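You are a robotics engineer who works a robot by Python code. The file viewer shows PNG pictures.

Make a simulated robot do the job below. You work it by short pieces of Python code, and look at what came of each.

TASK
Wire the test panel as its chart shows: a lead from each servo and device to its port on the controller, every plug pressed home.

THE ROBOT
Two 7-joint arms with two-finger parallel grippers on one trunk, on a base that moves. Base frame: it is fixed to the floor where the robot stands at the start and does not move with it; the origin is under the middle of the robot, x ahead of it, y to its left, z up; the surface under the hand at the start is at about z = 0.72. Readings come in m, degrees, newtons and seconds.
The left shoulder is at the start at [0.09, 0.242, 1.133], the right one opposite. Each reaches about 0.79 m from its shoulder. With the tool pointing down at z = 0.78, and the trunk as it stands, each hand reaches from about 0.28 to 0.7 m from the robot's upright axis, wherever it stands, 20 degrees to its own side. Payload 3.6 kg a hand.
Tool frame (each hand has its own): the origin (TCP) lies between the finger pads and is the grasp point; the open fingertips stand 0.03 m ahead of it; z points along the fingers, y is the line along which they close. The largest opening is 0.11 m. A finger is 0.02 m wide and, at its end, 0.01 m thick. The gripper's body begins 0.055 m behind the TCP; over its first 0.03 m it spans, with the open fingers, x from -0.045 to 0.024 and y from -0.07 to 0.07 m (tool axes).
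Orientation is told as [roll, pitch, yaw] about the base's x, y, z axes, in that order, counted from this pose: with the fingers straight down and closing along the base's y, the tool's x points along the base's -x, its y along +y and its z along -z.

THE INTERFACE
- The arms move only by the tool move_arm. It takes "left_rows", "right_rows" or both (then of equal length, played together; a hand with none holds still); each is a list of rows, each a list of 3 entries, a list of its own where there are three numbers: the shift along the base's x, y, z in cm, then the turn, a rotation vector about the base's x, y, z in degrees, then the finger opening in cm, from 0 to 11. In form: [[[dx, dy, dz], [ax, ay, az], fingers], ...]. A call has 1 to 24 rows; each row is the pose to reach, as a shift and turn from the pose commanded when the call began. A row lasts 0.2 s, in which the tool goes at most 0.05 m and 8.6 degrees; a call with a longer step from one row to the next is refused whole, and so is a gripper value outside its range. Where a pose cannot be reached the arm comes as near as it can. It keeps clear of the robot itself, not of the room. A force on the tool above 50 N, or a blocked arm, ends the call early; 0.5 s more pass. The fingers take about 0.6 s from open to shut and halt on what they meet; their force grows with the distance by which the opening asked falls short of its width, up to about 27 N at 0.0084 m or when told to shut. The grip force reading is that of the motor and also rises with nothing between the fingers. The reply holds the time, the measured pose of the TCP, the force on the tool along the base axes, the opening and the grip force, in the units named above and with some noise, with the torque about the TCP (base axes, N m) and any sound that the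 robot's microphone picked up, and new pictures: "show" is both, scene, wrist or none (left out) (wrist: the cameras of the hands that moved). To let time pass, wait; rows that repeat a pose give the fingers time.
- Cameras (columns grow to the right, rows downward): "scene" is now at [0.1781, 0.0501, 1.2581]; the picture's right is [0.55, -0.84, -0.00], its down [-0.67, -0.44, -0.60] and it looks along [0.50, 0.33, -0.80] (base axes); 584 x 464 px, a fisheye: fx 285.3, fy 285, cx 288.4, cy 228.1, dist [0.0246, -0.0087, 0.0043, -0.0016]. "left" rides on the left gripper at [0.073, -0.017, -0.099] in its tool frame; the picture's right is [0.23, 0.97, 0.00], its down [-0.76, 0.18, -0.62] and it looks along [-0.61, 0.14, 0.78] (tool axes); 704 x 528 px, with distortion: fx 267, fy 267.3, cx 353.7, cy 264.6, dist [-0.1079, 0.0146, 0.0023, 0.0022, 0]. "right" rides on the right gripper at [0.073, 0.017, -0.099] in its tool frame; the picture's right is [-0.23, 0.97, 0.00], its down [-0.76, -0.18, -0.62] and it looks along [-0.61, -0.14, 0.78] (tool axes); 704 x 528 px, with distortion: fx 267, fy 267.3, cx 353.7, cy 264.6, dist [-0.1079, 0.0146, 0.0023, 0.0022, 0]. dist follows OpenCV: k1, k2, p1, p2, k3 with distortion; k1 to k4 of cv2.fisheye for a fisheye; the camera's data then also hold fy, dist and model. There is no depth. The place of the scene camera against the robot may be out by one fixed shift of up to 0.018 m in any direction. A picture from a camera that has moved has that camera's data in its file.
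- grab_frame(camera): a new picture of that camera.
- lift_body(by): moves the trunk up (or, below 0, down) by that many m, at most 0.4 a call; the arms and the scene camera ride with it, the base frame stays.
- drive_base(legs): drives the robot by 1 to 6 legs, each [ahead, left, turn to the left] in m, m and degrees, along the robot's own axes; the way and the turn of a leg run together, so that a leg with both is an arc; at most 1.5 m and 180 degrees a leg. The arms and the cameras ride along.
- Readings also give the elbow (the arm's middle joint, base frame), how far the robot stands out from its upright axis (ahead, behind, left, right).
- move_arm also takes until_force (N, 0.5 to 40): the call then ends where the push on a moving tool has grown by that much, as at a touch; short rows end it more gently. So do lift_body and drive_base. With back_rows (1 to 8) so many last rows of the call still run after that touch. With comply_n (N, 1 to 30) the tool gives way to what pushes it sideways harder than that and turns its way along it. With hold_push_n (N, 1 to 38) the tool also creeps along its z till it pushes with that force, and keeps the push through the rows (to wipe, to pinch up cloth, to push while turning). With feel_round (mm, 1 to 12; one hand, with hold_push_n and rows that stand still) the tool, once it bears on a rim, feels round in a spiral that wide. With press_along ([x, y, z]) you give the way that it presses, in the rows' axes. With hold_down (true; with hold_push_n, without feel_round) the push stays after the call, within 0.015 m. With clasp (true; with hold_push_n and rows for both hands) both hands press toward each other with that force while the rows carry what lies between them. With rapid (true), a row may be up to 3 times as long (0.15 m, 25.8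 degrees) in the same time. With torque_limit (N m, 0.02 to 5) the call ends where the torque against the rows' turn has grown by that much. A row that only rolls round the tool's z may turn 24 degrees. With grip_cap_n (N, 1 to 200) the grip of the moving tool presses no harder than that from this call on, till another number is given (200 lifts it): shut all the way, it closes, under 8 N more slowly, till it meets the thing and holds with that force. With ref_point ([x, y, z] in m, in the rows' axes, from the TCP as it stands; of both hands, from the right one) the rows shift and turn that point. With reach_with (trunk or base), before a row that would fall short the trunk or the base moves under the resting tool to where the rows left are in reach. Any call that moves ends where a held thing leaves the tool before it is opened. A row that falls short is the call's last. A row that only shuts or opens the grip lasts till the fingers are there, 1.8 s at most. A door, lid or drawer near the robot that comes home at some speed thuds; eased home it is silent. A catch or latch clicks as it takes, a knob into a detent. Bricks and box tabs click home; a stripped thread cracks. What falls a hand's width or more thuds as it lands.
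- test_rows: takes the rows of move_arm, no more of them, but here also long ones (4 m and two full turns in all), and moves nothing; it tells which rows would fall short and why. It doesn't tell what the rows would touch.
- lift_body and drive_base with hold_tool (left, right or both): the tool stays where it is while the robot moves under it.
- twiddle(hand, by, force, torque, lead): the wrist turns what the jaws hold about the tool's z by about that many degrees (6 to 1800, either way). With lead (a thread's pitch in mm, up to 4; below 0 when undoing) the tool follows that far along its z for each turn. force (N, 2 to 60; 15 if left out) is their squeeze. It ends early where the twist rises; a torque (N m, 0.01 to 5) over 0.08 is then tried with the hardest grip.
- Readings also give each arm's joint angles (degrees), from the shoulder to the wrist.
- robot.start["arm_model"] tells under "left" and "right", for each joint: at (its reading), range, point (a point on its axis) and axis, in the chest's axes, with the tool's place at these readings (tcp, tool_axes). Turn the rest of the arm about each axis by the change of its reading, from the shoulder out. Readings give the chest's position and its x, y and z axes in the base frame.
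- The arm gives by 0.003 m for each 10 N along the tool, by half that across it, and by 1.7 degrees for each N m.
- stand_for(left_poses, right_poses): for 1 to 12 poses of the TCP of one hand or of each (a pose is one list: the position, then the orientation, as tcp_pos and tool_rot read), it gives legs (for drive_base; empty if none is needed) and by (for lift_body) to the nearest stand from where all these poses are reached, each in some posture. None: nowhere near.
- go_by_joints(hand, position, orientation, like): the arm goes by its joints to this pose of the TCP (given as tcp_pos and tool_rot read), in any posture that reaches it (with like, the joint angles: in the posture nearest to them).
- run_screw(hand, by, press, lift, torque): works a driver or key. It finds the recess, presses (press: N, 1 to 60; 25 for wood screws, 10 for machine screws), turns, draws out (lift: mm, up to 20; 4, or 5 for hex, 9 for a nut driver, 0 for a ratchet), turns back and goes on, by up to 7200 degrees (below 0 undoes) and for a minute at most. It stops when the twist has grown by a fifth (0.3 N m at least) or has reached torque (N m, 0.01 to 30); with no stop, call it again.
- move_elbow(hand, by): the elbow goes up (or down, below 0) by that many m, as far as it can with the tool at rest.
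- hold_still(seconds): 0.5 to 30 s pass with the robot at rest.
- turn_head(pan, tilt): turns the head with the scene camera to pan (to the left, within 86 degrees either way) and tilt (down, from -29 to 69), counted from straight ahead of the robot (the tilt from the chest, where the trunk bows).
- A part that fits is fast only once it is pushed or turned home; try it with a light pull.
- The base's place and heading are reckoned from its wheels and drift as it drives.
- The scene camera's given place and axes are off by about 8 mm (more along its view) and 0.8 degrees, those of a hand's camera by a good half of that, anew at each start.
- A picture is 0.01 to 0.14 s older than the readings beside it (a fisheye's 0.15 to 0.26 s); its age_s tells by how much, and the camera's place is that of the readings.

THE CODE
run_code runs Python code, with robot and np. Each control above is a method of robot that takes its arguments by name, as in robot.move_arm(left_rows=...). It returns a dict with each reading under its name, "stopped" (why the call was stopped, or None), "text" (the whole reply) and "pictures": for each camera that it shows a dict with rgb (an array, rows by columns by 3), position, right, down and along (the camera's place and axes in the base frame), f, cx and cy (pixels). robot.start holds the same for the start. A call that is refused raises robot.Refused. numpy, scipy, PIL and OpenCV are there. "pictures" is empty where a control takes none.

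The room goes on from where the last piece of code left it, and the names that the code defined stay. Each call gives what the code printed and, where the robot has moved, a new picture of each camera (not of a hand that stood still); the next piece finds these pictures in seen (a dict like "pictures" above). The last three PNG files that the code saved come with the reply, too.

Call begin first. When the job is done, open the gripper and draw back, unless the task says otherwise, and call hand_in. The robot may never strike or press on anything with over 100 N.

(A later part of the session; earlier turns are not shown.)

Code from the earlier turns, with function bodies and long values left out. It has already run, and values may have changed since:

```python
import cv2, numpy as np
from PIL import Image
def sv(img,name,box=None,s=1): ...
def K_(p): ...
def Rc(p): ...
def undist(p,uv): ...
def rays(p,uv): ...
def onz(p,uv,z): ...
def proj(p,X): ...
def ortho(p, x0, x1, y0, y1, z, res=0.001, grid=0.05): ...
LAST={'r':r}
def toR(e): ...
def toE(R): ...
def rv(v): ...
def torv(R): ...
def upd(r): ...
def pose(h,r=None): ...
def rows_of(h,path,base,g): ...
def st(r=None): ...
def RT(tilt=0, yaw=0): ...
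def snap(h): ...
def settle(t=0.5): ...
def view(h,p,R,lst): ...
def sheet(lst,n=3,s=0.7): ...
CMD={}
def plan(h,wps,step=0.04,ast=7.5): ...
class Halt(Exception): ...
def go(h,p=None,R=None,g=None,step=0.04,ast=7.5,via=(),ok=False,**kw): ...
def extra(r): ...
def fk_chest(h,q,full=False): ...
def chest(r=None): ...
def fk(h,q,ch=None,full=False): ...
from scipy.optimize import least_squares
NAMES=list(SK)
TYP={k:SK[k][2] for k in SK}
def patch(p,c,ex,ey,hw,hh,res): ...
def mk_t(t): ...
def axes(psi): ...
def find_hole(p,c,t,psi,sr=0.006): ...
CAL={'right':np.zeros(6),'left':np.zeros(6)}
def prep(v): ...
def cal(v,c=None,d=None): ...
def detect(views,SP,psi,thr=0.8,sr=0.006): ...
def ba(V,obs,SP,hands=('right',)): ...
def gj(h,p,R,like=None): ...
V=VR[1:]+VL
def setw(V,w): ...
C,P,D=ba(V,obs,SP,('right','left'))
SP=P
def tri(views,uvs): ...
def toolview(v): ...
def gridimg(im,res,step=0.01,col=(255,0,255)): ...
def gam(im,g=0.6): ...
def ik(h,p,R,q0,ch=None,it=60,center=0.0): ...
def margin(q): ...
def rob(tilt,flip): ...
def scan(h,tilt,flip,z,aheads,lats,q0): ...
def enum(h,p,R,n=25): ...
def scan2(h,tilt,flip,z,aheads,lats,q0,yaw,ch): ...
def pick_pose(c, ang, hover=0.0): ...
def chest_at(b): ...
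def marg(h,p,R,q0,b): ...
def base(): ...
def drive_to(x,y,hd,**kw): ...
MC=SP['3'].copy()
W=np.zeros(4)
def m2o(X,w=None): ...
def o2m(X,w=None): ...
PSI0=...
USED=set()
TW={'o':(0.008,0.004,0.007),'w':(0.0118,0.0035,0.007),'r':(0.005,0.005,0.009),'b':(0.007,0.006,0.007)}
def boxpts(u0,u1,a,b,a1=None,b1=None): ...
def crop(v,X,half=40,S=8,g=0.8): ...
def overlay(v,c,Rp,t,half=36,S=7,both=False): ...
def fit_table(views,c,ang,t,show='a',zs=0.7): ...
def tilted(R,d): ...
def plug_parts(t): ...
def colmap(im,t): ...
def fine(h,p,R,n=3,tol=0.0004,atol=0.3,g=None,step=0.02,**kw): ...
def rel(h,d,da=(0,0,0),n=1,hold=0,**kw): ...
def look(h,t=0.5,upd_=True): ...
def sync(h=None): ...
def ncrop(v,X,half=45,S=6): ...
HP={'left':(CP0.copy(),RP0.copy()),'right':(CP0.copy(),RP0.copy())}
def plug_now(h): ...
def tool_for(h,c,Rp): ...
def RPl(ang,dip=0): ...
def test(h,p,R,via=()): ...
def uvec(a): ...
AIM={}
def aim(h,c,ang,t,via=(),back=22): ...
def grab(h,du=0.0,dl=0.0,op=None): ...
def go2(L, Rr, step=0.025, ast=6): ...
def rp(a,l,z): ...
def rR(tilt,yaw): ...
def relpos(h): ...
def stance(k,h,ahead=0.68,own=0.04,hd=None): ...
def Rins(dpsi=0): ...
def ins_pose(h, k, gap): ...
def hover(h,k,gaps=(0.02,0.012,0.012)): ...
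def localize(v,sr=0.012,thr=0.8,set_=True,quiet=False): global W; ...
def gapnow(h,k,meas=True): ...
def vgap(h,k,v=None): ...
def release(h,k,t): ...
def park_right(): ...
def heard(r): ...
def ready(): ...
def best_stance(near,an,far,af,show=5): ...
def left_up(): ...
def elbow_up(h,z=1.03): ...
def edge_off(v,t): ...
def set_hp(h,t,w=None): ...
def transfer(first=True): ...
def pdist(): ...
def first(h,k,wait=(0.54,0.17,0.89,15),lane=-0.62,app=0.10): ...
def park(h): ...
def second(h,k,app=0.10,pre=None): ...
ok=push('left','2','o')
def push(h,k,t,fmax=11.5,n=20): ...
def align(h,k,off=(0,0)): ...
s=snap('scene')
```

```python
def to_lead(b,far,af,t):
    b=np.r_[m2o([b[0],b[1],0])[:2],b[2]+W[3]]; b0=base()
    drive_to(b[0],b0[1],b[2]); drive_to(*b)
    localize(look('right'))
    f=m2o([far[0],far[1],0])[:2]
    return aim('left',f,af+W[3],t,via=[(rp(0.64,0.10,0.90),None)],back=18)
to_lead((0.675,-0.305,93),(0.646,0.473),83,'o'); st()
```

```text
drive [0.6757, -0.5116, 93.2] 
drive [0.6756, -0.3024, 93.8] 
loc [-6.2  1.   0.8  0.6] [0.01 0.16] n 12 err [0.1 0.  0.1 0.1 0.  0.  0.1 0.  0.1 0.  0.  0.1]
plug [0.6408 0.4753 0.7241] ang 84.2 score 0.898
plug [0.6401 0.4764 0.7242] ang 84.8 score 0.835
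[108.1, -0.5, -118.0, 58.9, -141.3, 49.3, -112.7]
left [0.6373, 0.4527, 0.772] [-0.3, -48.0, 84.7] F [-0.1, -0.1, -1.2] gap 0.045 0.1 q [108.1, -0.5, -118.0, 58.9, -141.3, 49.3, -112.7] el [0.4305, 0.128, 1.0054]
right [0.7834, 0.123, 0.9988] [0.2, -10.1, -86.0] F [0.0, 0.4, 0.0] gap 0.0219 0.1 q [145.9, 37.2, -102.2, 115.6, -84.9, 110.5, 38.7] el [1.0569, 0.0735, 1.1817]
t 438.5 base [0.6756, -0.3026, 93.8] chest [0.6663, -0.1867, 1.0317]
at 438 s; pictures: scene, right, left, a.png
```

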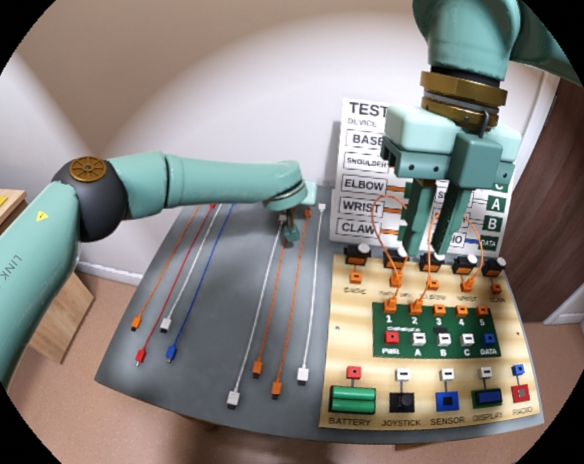

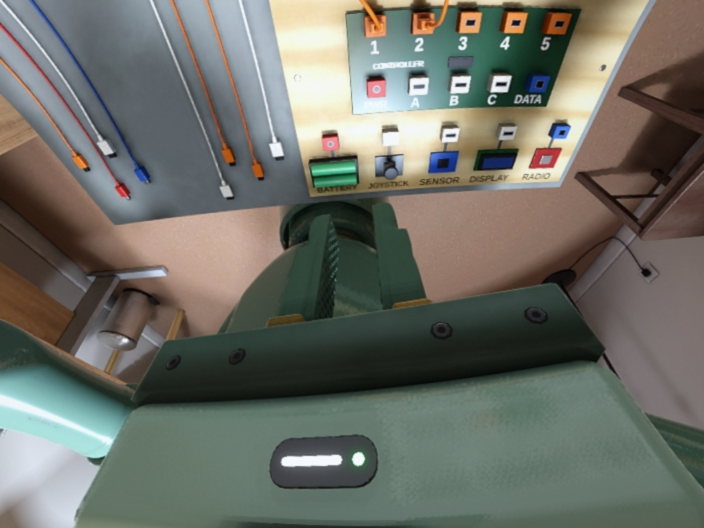

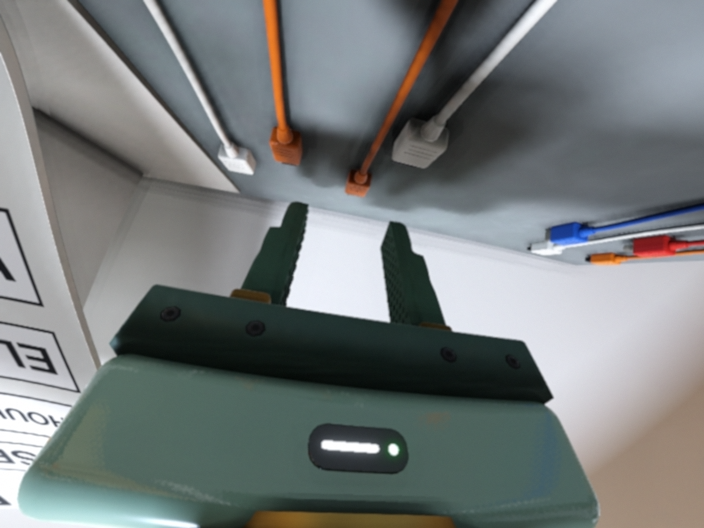

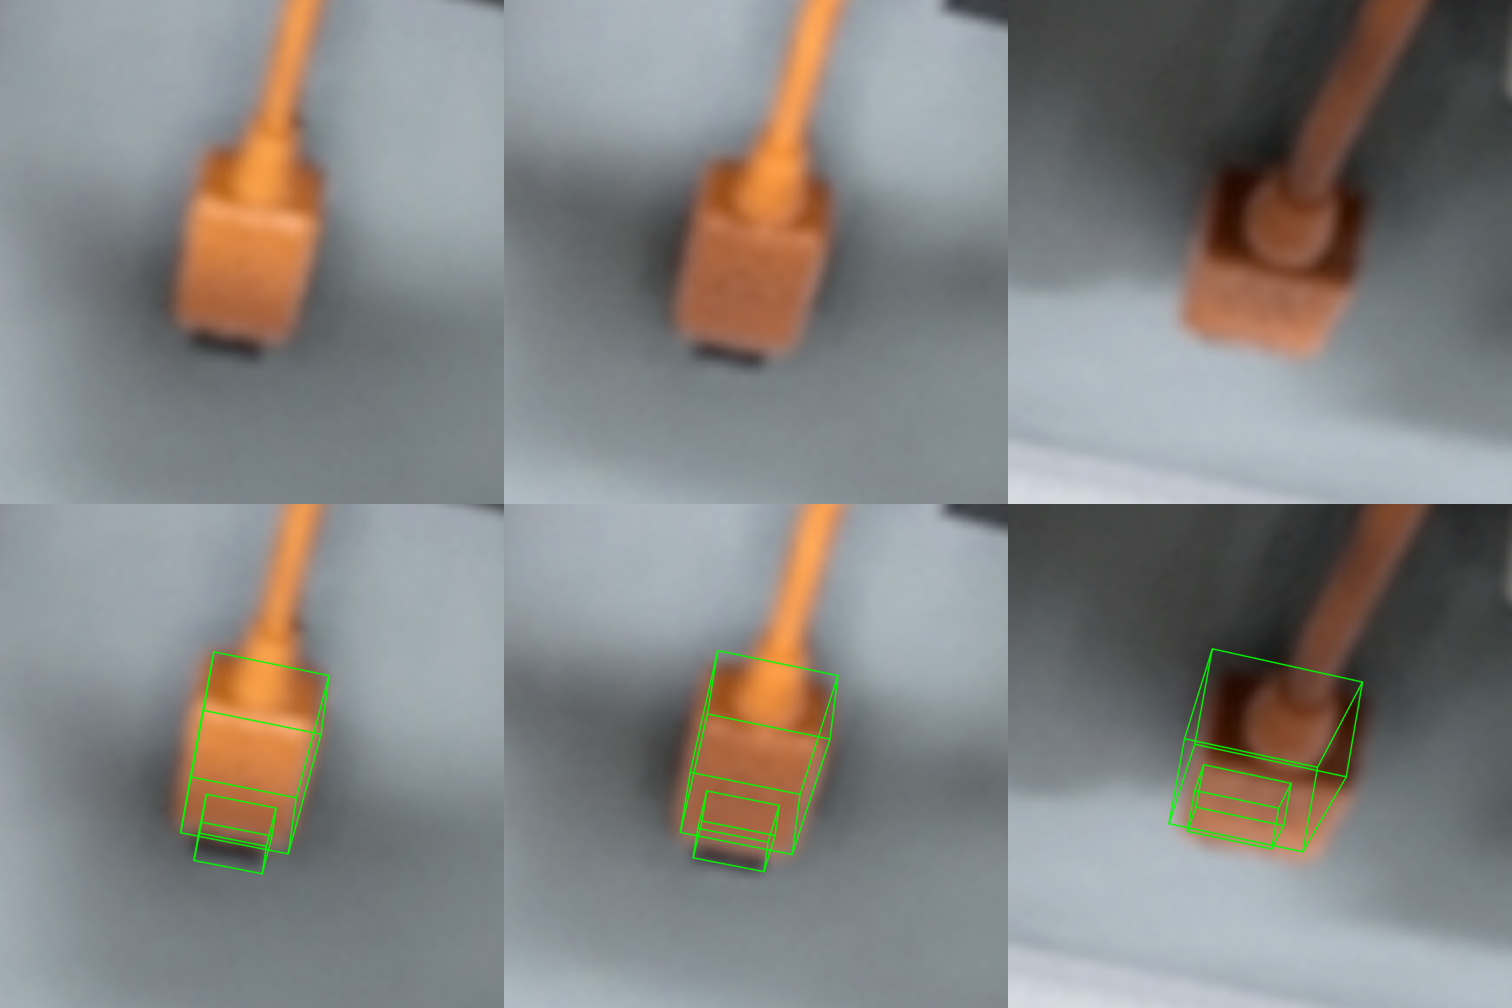

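```python
def left_up(dl=0.0):
    X,a,t,_=AIM['left']; u=uvec(a)
    p,R=tool_for('left',X*[1,1,0]-0.008*u+dl*np.cross([0,0,1],u)+[0,0,0.76],RPl(a-5,20)); go('left',p,R,step=0.01,ast=4)
def to_near(near,an,t,ez=1.10):
    c=m2o([near[0],near[1],0])[:2]; an=an+W[3]
    p,R=pick_pose(c,an,0.12); R=rv(np.cross(uvec(an),[0,0,1])*-22)@R
    go('right',p,R,via=[(np.r_[p[:2]*0.8+CMD['right'][0][:2]*0.2,0.96],None)]); elbow_up('right',ez)
    aim('right',c,an,t); print(LAST['r']['right_elbow'])
def grab2(h,**kw):
    grab(h,**kw); set_hp(h,AIM[h][2]); sv(np.array(Image.open('a.png')),'b')
grab2('left',du=0.0003); left_up(0.01)
to_near((0.609,0.072),-95,'o')
```

```text
STOPPED: stopped in row 8 (left hand): the force on the tool changed by as much as was asked; the commanded pose now lies on the row's line, as far along as the tool got
touch dz 0.6 mm [0.11, -0.07, -0.07]
gap 0.012 27.0 [0.2, 0.2, 0.3]
hp left [np.float64(0.8), np.float64(0.6)] 0.75
plug [0.6064 0.074  0.7241] ang -93.5 score 0.932
plug [0.6061 0.074  0.724 ] ang -93.7 score 0.876
[103.3, 4.0, -106.7, 78.5, -74.6, 99.9, 41.4]
[0.8786, 0.1577, 0.9869]
at 455 s; pictures: scene, right, left, b.png, a.png
```

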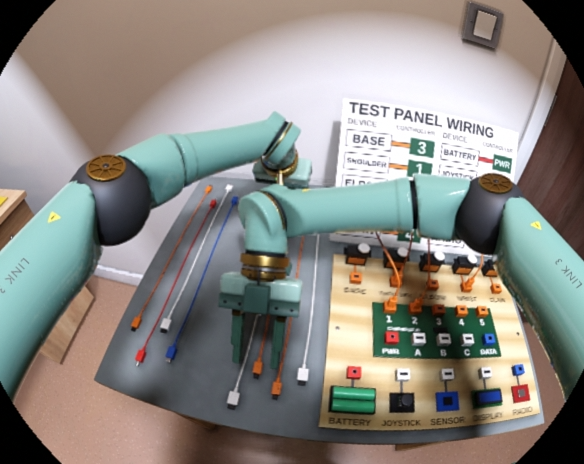

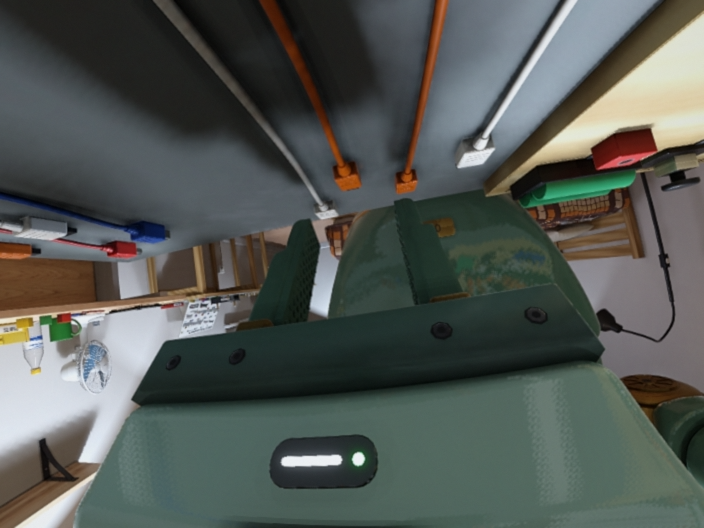

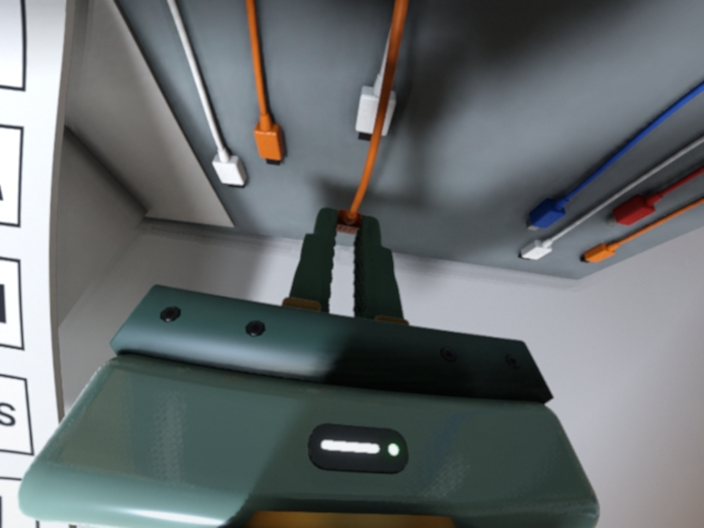

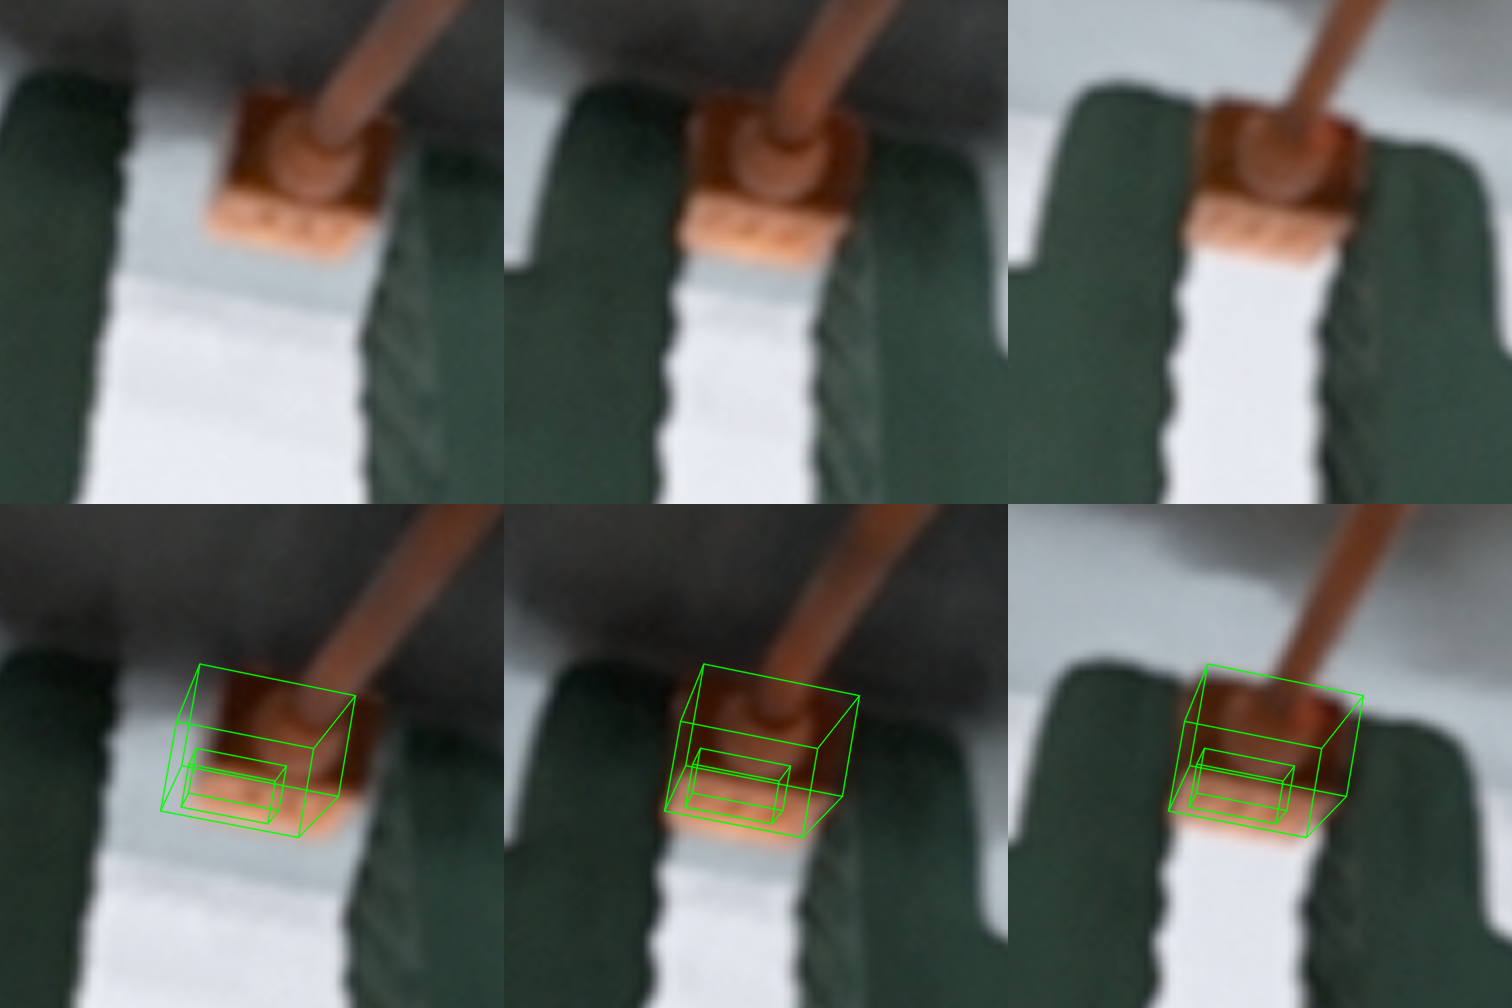

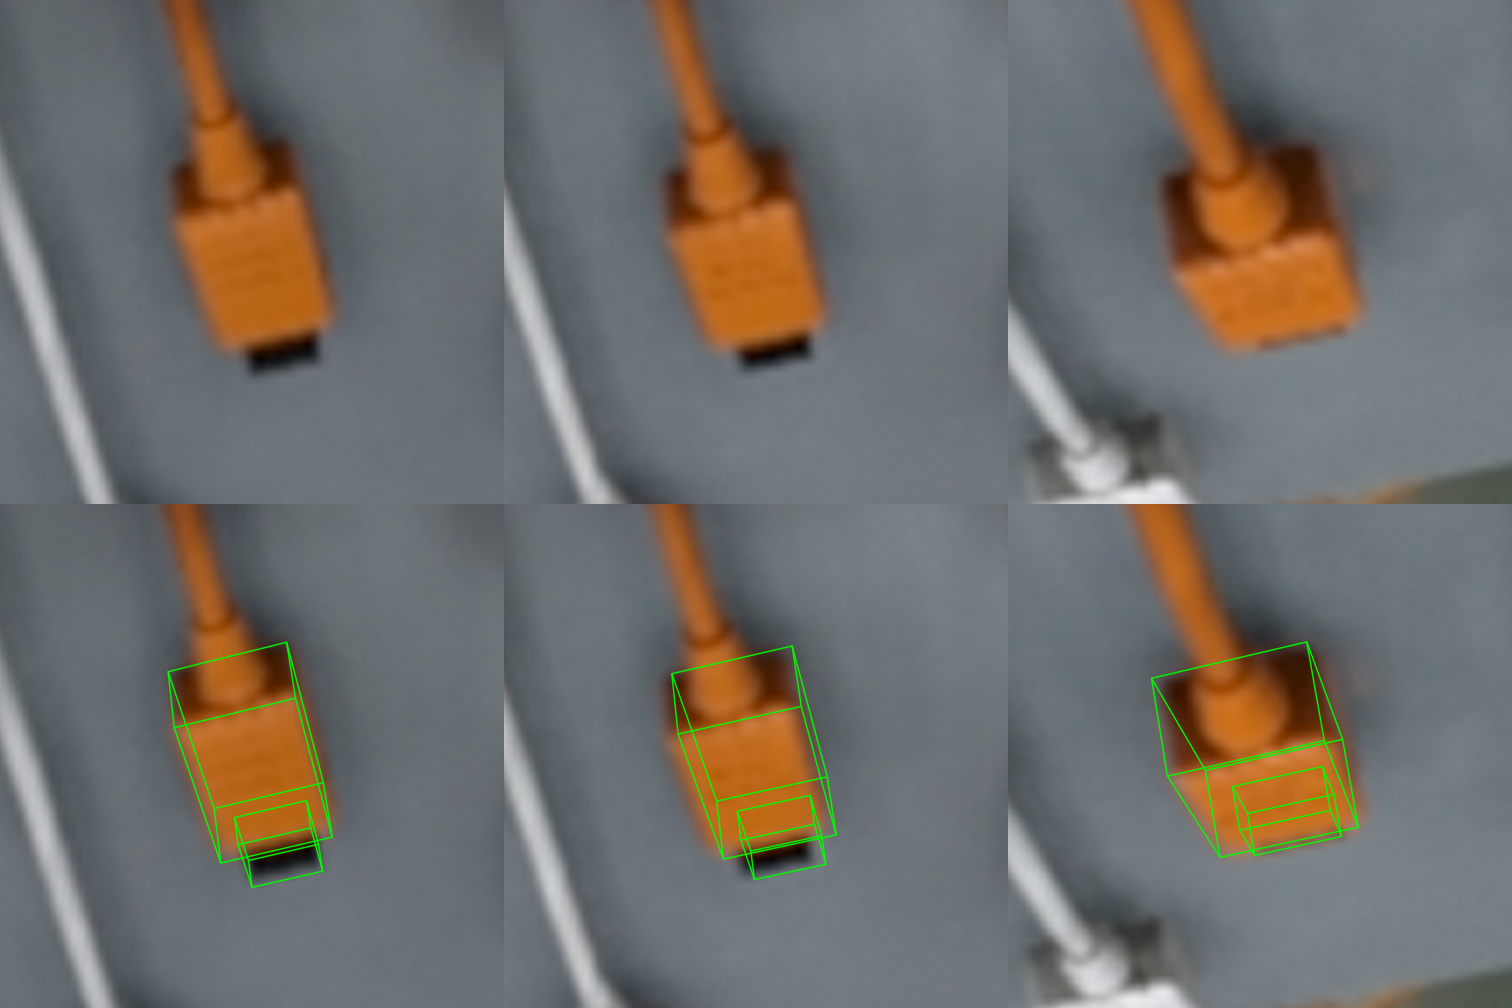

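```python
elbow_up('right',1.04)
grab2('right',du=-0.0005,dl=0.0008,op=1.9)
def transfer():
    al=relpos('left'); ar=relpos('right')
    go2([(rp(al[0]-0.008,al[1]+0.045,al[2]+0.07),None)],[(rp(ar[0],ar[1]-0.03,ar[2]+0.09),None)])
    al=relpos('left'); ar=relpos('right')
    go2([(rp(al[0]-0.02,al[1]+0.05,al[2]+0.01),None)],[(rp(ar[0]+0.01,ar[1]-0.03,ar[2]+0.03),rR(-15,180))])
    go2([(rp(0.66,0.12,0.90),rR(15,10))],[(rp(0.42,-0.01,0.91),rR(-10,180))])
    b=base(); bm=o2m([b[0],b[1],0])
    r=upd(robot.drive_base(legs=[[float(-(bm[1]+0.64)),0,0]])); settle(); sync()
    go2([(rp(0.60,0.14,0.91),rR(5,30))],[(rp(0.50,-0.12,0.91),rR(0,180))])
    go2([(rp(0.58,0.14,0.91),rR(0,110)),(rp(0.58,0.14,0.91),rR(0,180))],[(rp(0.54,-0.12,0.91),None),(rp(0.56,-0.12,0.91),None)])
transfer()
first('left','ELBOW',lane=-0.64)
```

```text
elbow 0.9869 [0.8552, 0.1584, 1.0437] [114.1, -1.2, -122.8, 78.3, -53.5, 90.1, 34.7]
STOPPED: stopped in row 8 (right hand): the force on the tool changed by as much as was asked; the commanded pose now lies on the row's line, as far along as the tool got
touch dz 1.2 mm [0.64, -1.71, 2.45]
gap 0.0121 26.7 [1.3, -1.0, 2.4]
hp right [np.float64(0.6), np.float64(0.5)] 0.6000000000000001
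drive [0.8941, -0.6402, 85.6] 
drive [0.9031, -0.4521, 85.5] 
loc [-10.5   0.7   0.1   0.8] [0.12 0.14] n 10 err [0.1 0.1 0.  0.3 0.1 0.  0.  0.2 0.2 0.1]
loc [-10.6   1.5   0.3   0.9] [0.01 0.1 ] n 6 err [0.  0.2 0.  0.1 0.1 0.1]
loc [-10.1   0.7   1.3   0.9] [-0.03  0.02] n 2 err [0. 0.]
0.2604982543025554 [114.7, 14.4, -113.2, 92.2, -151.4, 75.8, 73.2] [0.15, 0.13, -0.1]
at 494 s; pictures: scene, right, left, b.png, a.png
```

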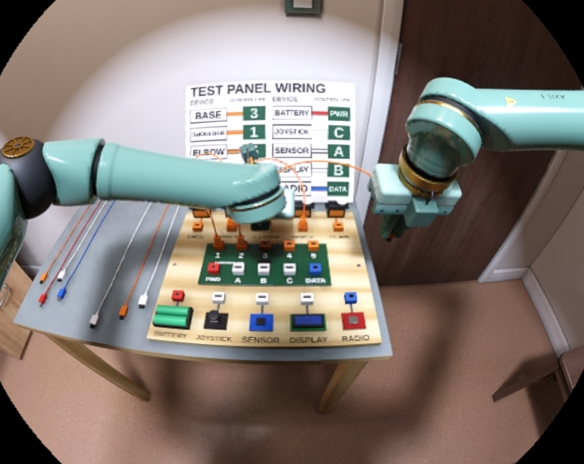

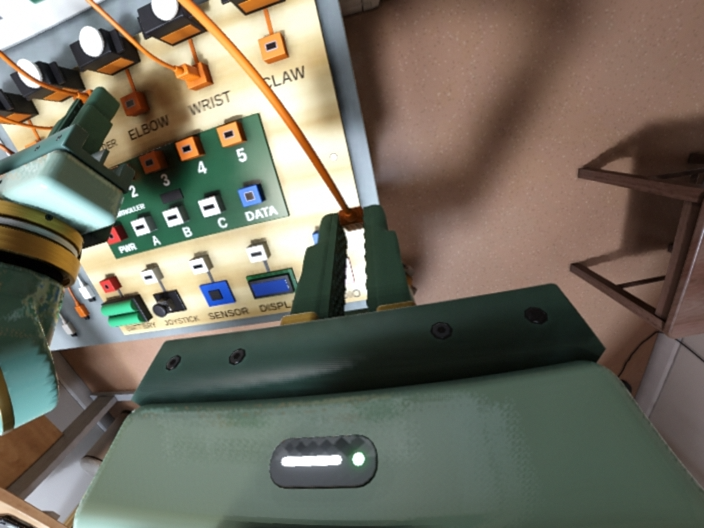

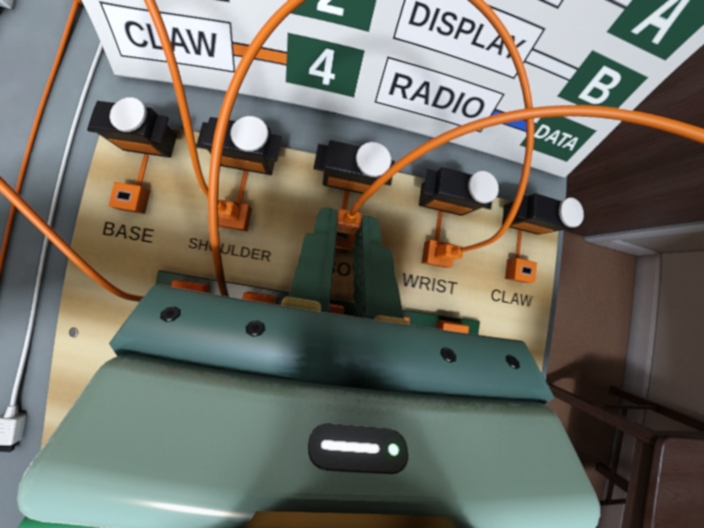

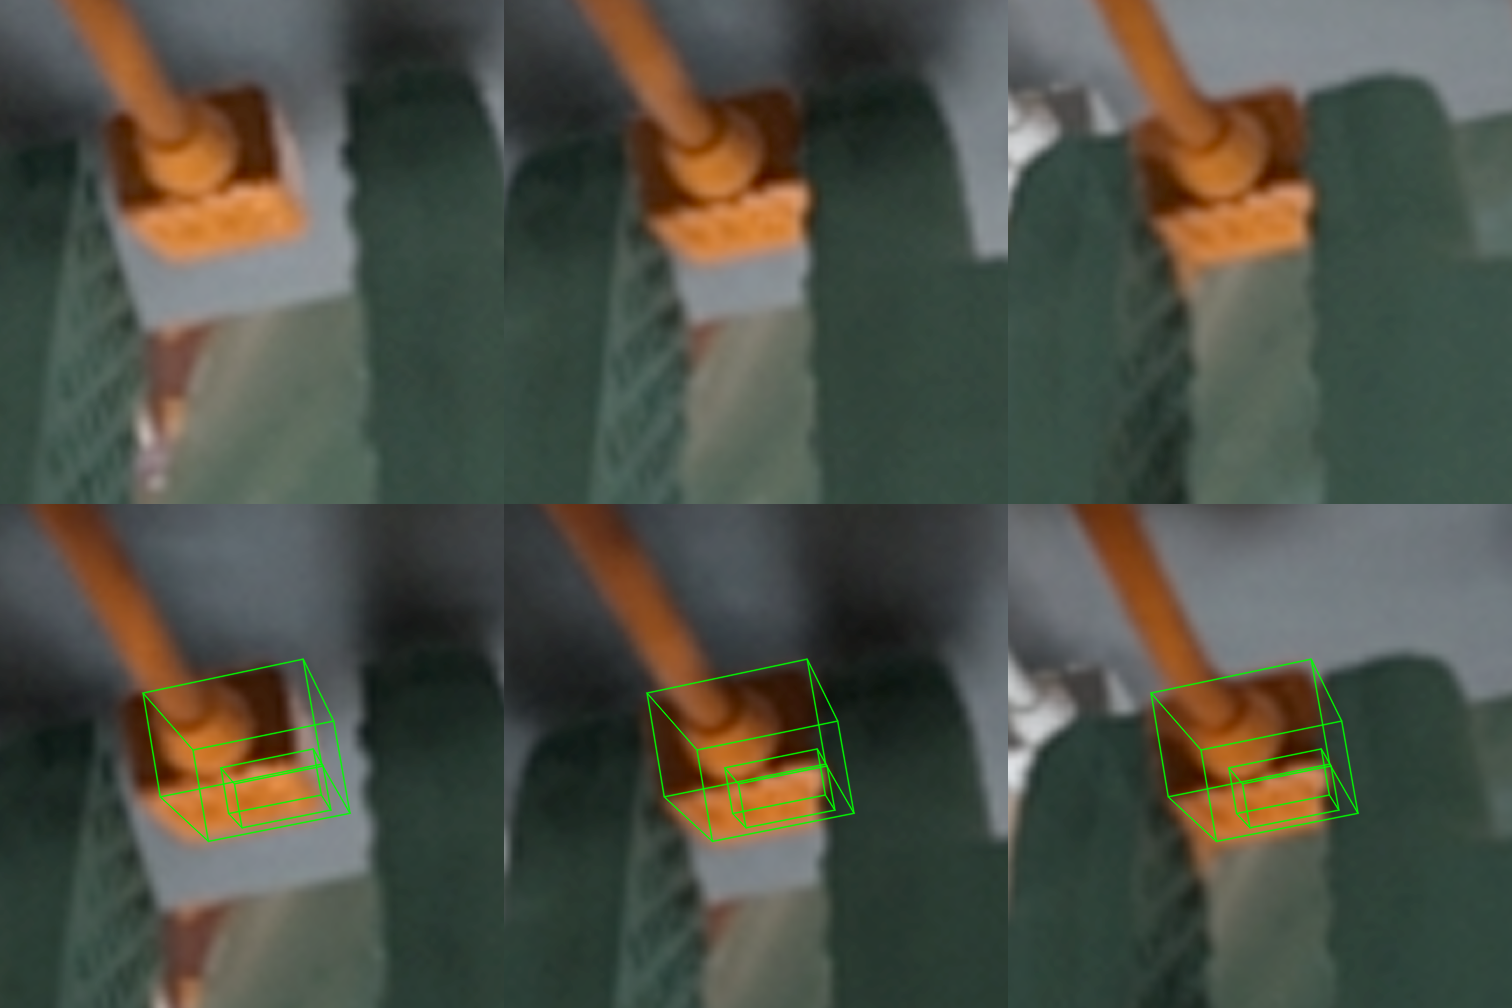

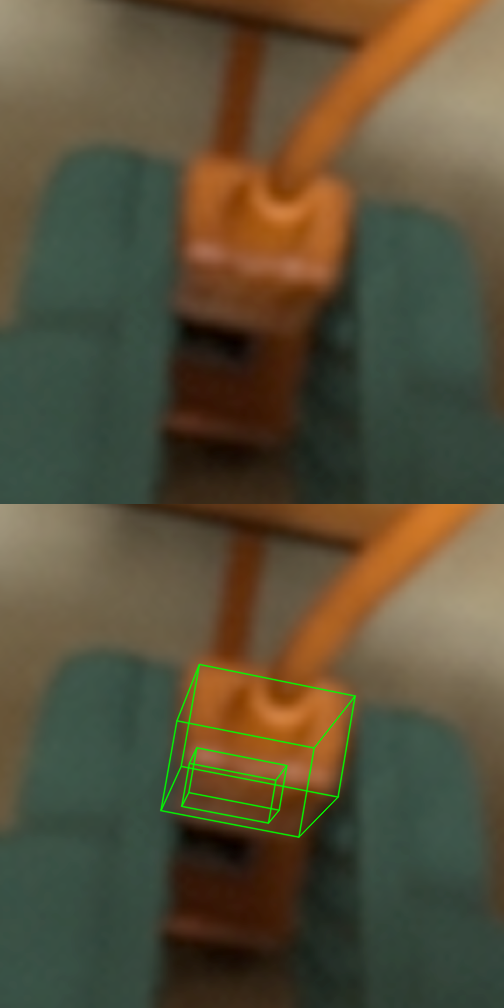

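```python
Vb=[cal(v,CAL[v['h']],D[i]) for i,v in enumerate(V)]
ex0,ey0=axes(PSI0)
def pl(a,b,z): return np.r_[(MC+a*ex0+b*ey0)[:2],z]
sv(np.vstack([gridimg(patch(Vb[i],pl(0,-0.01,z),ex0,ey0,0.21,0.15,0.00035),0.00035,0.02) for i,z in ((0,0.731),(4,0.731))]),'a')
sv(gridimg(patch(Vb[5],pl(0,0.1,0.777),ex0,ey0,0.21,0.08,0.00035),0.00035,0.02),'b')
```

```text
at 494 s; pictures: a.png, b.png
```

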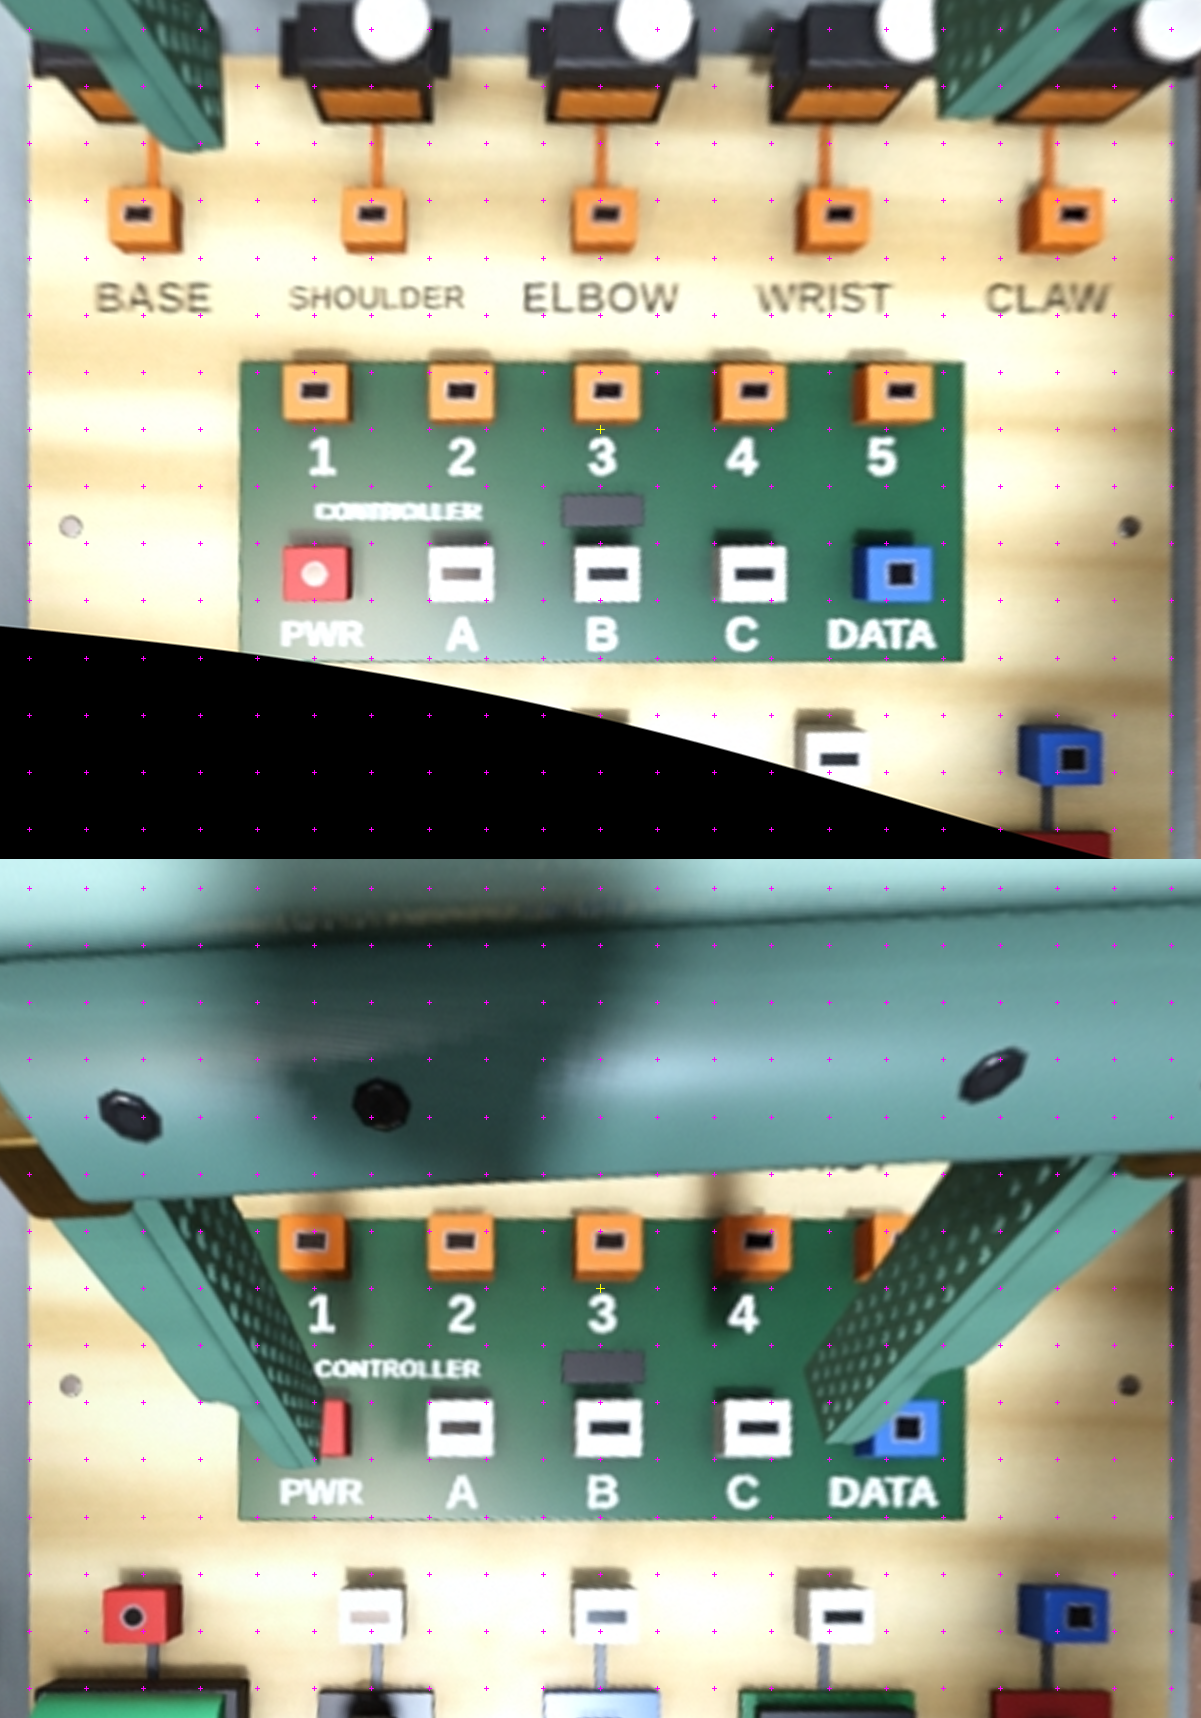

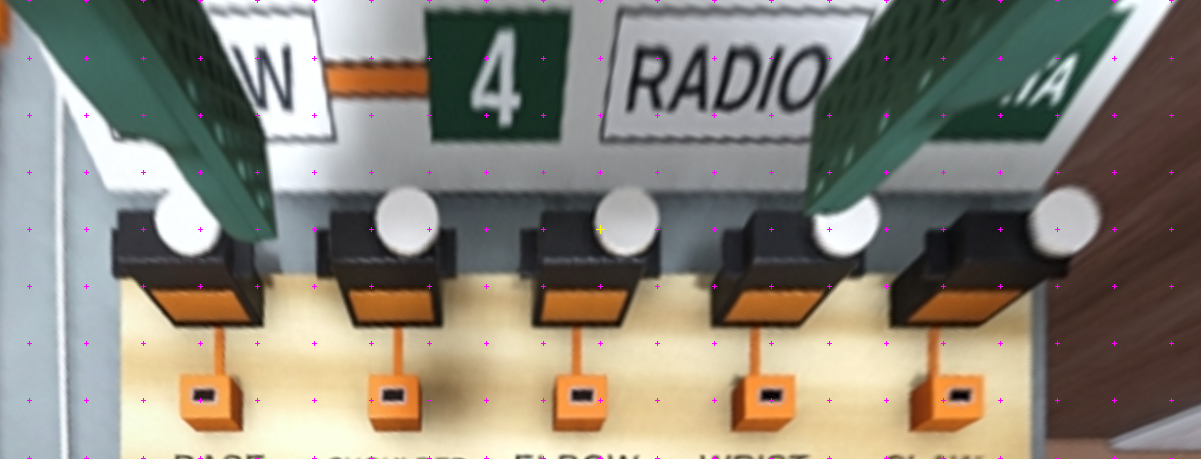

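```python
LRES=0.0003
def feat(im):
    g=np.log(im.astype(np.float32).mean(2)+25); return cv2.GaussianBlur(g,(0,0),1.2)-cv2.GaussianBlur(g,(0,0),12)
def find_lm(p,c,T,psi,sr):
    ex,ey=axes(psi); uv=proj(p,c); cc=(c-p['position'])@Rc(p)
    if cc[2]<0.03 or not(15<uv[0]<p['rgb'].shape[1]-15 and 12<uv[1]<p['rgb'].shape[0]-12): return None
    hh,hw=(T.shape[0]-1)/2*LRES,(T.shape[1]-1)/2*LRES; n=round(sr/LRES)*LRES
    f=feat(patch(p,c,ex,ey,hw+n+0.006,hh+n+0.006,LRES))[20:-20,20:-20]
    m=cv2.matchTemplate(np.ascontiguousarray(f),T,cv2.TM_CCOEFF_NORMED)
    j,i=np.unravel_index(m.argmax(),m.shape)
    if not(0<j<m.shape[0]-1 and 0<i<m.shape[1]-1): return None
    di=0.5*(m[j,i-1]-m[j,i+1])/(m[j,i-1]-2*m[j,i]+m[j,i+1]); dj=0.5*(m[j-1,i]-m[j+1,i])/(m[j-1,i]-2*m[j,i]+m[j+1,i])
    X=c+ex*(i+di-(m.shape[1]-1)/2)*LRES-ey*(j+dj-(m.shape[0]-1)/2)*LRES
    return proj(p,X),float(m[j,i]),X
def tmpl(v,c,hw,hh): return np.ascontiguousarray(feat(patch(v,c,ex0,ey0,hw+0.006,hh+0.006,LRES))[20:-20,20:-20])
CAND=[]
for k in range(-2,3):
    for s in(-1,1): CAND.append((0.078*k+s*0.012,0.0362,0.730,0.012,0.0075,0))
    CAND.append((0.048*k,-0.0198,0.735,0.0075,0.0075,0)); CAND.append((0.048*k,-0.0818,0.735,0.0075 if abs(k)<2 else 0.015,0.0075,0))
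    CAND.append((0.078*k+0.009,0.103,0.776,0.0135,0.0135,5))
CAND+=[(-0.082,-0.0385,0.735,0.015,0.0045,0),(-0.056,-0.0385,0.735,0.015,0.0045,0),(-0.185,-0.044,0.731,0.006,0.006,0),(0.185,-0.044,0.731,0.006,0.006,0)]
LM=[]
for a_,b_,z,hw,hh,ref in CAND:
    c=pl(a_,b_,z)
    if ref==5 and abs(a_-0.009)>0.01: T=HT.copy() if 'HT' in globals() else tmpl(Vb[5],pl(0.009,0.103,z),hw,hh)
    else: T=tmpl(Vb[ref],c,hw,hh)
    for it in range(3):
        ms=[(v,find_lm(v,c,T,PSI0,0.006 if it==0 else 0.003)) for v in Vb]; ms=[(v,m) for v,m in ms if m and m[1]>(0.75 if it==0 else 0.85)]
        if len(ms)<3: break
        c,e=tri([v for v,m in ms],[m[0] for v,m in ms])
        ms=sorted(ms,key=lambda x:-x[1][1])[:8]
        Ts=[tmpl(v,c,hw,hh) for v,m in ms]; T=np.mean([t/t.std() for t in Ts],0).astype(np.float32)
    if len(ms)>=3 and np.abs(e).max()<1.2: LM.append((c,T))
    print(round(a_,3),b_,np.round([(c-MC)@ex0,(c-MC)@ey0,c[2]],4),len(e),np.abs(e).max(),len(ms)>=3)
print(len(LM))
```

```text
-0.168 0.0362 [-0.1673  0.0359  0.7313] 12 0.2 True
-0.144 0.0362 [-0.1435  0.0359  0.7313] 12 0.3 True
-0.096 -0.0198 [-0.0956 -0.0199  0.7364] 17 0.1 True
-0.096 -0.0818 [-0.096  -0.0818  0.735 ] 17 0.1 False
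-0.147 0.103 [-0.1464  0.1057  0.773 ] 5 0.5 True
-0.09 0.0362 [-0.0896  0.0359  0.7313] 14 0.1 True
-0.066 0.0362 [-0.0658  0.0358  0.7314] 14 0.1 True
-0.048 -0.0198 [-0.0478 -0.02    0.7364] 18 0.2 True
-0.048 -0.0818 [-0.0479 -0.0817  0.7366] 14 0.3 True
-0.069 0.103 [-0.0683  0.1061  0.7725] 8 0.4 True
-0.012 0.0362 [-0.0121  0.0357  0.7313] 14 0.2 True
0.012 0.0362 [0.0118 0.0358 0.7312] 13 0.1 True
0.0 -0.0198 [-0.0002 -0.02    0.7364] 15 0.1 True
0.0 -0.0818 [-0.0001 -0.0818  0.7365] 13 0.3 True
0.009 0.103 [0.0101 0.1062 0.7724] 7 0.6 True
0.066 0.0362 [0.0654 0.0358 0.7313] 13 0.2 True
0.09 0.0362 [0.0894 0.0358 0.7312] 10 0.2 True
0.048 -0.0198 [ 0.0477 -0.02    0.7363] 12 0.2 True
0.048 -0.0818 [ 0.0476 -0.0817  0.7364] 11 0.1 True
0.087 0.103 [0.087 0.103 0.776] 11 0.1 False
0.144 0.0362 [0.1435 0.036  0.7309] 11 0.2 True
0.168 0.0362 [0.1673 0.0359 0.7309] 9 0.3 True
0.096 -0.0198 [ 0.0954 -0.0199  0.7362] 11 0.1 True
0.096 -0.0818 [ 0.0954 -0.0817  0.7363] 11 0.1 True
0.165 0.103 [0.165 0.103 0.776] 11 0.1 False
-0.082 -0.0385 [-0.0811 -0.0385  0.7364] 15 0.3 True
-0.056 -0.0385 [-0.0559 -0.0385  0.7367] 16 0.3 True
-0.185 -0.044 [-0.1848 -0.0442  0.7307] 11 0.3 True
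0.185 -0.044 [ 0.1846 -0.044   0.7314] 12 0.2 True
26
at 494 s; pictures: none, as the robot has not moved
```

```python
HTm=[T for c,T in LM if c[2]>0.77][-1]
for a_ in (0.0881,0.166):
    c=pl(a_,0.1062,0.7724); ms=[(v,find_lm(v,c,HTm,PSI0,0.003)) for v in Vb]; ms=[(v,m) for v,m in ms if m and m[1]>0.7]
    print(a_,[(round(m[1],2),np.round((m[2]-c)[:2]*1000,1)) for v,m in ms]); LM.append((c,HTm))
def matches(v,w,sr,excl=(),thr=0.8):
    X=[];U=[];S=[]
    for k in NAMES:
        if k in USED or k in excl: continue
        f=find_hole(v,m2o(SP[k],w),TYP[k],PSI0+w[3],sr)
        if f and f[1]>thr: X.append(SP[k]);U.append(f[0]);S.append(0.15)
    for c,T in LM:
        f=find_lm(v,m2o(c,w),T,PSI0+w[3],sr)
        if f and f[1]>thr: X.append(c);U.append(f[0]);S.append(0.6 if c[2]>0.76 else 0.2)
    return np.array(X),np.array(U),np.array(S)[:,None]
def localize(v,sr=0.012,thr=0.8,set_=True,quiet=False):
    global W
    w=W.copy(); dl=np.zeros(2)
    def vv(d): return cal(v,None,np.r_[0,0,0,d,0])
    for s in (sr,0.003):
        X,U,S=matches(vv(dl),w,s,thr=thr)
        if len(X)<2: print('no landmarks'); return None
        w0=w.copy()
        f=lambda x: np.r_[((proj(vv(x[4:]),m2o(X,w0+x[:4]*[.001,.001,.001,1]))-U)/S).ravel(),(w0[2]*1000+x[2]-0.3)/0.8,x[3]/0.7,x[4:]/0.25]
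        o=least_squares(f,np.zeros(6),loss='soft_l1'); o=least_squares(f,o.x,loss='cauchy',f_scale=2); w=w0+o.x[:4]*[.001,.001,.001,1]; dl=o.x[4:]
    e=np.linalg.norm(proj(vv(dl),m2o(X,w))-U,axis=1)
    if not quiet: print('loc',np.round(w*[1000,1000,1000,1],1),np.round(dl,2),'n',len(X),'med %.2f max %.1f'%(np.median(e),e.max()))
    if set_:
        W=w; h=v['h']
        if np.allclose(v['mp'],CMD[h][0]): CMD[h]=(CMD[h][0],rv(np.r_[dl,0])@v['mR'])
    return w
def vgap(h,k,v=None):
    v=v or snap(h); prep(v); x=np.zeros(6)
    def vv(x): return cal(v,None,x)
    for s in (0.005,0.002):
        X,U,S=matches(vv(x),W,s,(k,))
        if len(X)<2: raise Halt('no landmarks')
        X=m2o(X)
        f=lambda x: np.r_[((proj(vv(x),X)-U)/S).ravel(),x/[1.5,1.5,1.0,.3,.3,.3]]
        x=least_squares(f,x,loss='soft_l1').x
    R=rv(x[3:])@v['mR']; c=v['mp']+x[:3]/1000+R@HP[h][0]; d=c-m2o(SP[k])-[0,0,0.010]
    return np.round(rv([0,0,-PSI0-W[3]])@d*1000,1),len(X)
localize(look('left'),0.005)
align('left','ELBOW'); ok=push('left','ELBOW','o')
```

```text
0.0881 [(0.77, array([ 0.1, -0.2])), (0.84, array([-0.1, -0.7])), (0.9, array([ 0.2, -0.2])), (0.79, array([ 0. , -0.4]))]
0.166 [(0.8, array([ 0.4, -0.4])), (0.8, array([ 0.2, -0.1])), (0.84, array([ 0.1, -0.3])), (0.79, array([ 0.4, -0.4])), (0.79, array([ 0.5, -0.7])), (0.74, array([ 0. , -1.2])), (0.71, array([-0.3, -0.9]))]
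loc [-10.3   0.6   1.3   0.8] [0.01 0.04] n 13 med 0.10 max 0.9
loc [-9.9  1.4  1.3  0.8] [0.21 0.22] n 13 med 0.13 max 0.9
vgap [ 0.   0.7 10.8] 13
vgap [ 1.4 -0.2 10.1] 13
vgap [-1.1  0.7 10.3] 13
vgap [ 0.1  0.3 10.5] 13
STOPPED: stopped in row 9 (left hand): the force on the tool changed by as much as was asked; the commanded pose now lies on the row's line, as far along as the tool got
touch [ 0.1  -1.55 -1.22] [-0.1  0.3  7.5] []
0.9N@7.6 4.2N@7.0 5.2N@5.9 5.8N@5.4 6.7N@5.2 4.7N@3.3 5.3N@2.5* 4.9N@1.6 8.2N@1.5 9.9N@1.5 11.7N@1.5
ok True ['heard: snap'] [-0.06 -1.3  11.69] [-0.1 -0.2  1.5]
at 514 s; pictures: scene, left, a.png
```

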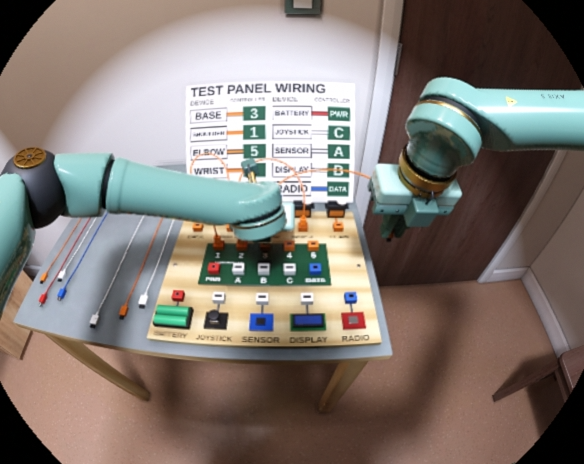

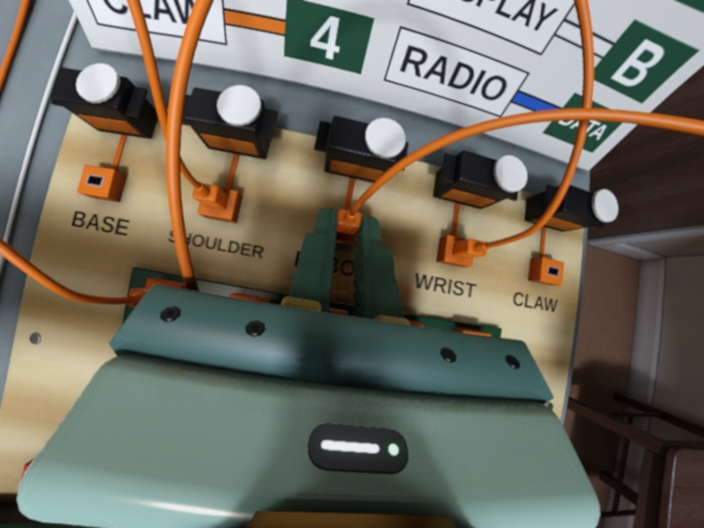

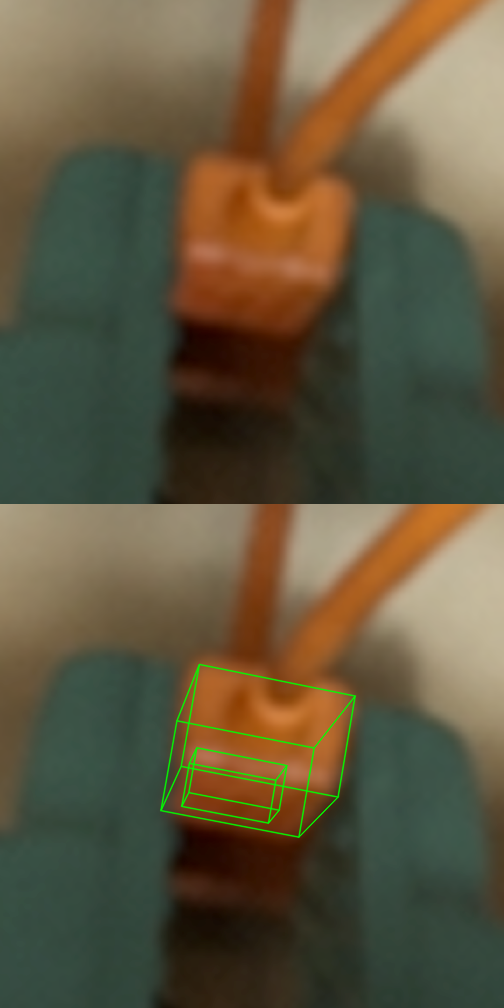

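```python
s0=snap('scene')
release('left','ELBOW','o'); s1=snap('scene'); v=snap('left')
z=CMD['left'][1][:,2]; d=uvec(base()[2])
r=go('left',CMD['left'][0]-0.05*z-0.04*d,step=0.015,until_force=4,ok=True); s2=snap('scene')
sv(np.hstack([s['rgb'][110:290,160:400] for s in (s0,s1,s2)]),'a',None,2.6)
```

```text
unloaded [0.93, 0.71, 1.63]
open 0.0218 [0.17, 0.16, 0.3] .0]
.0]
at 524 s; pictures: scene, left, a.png
```

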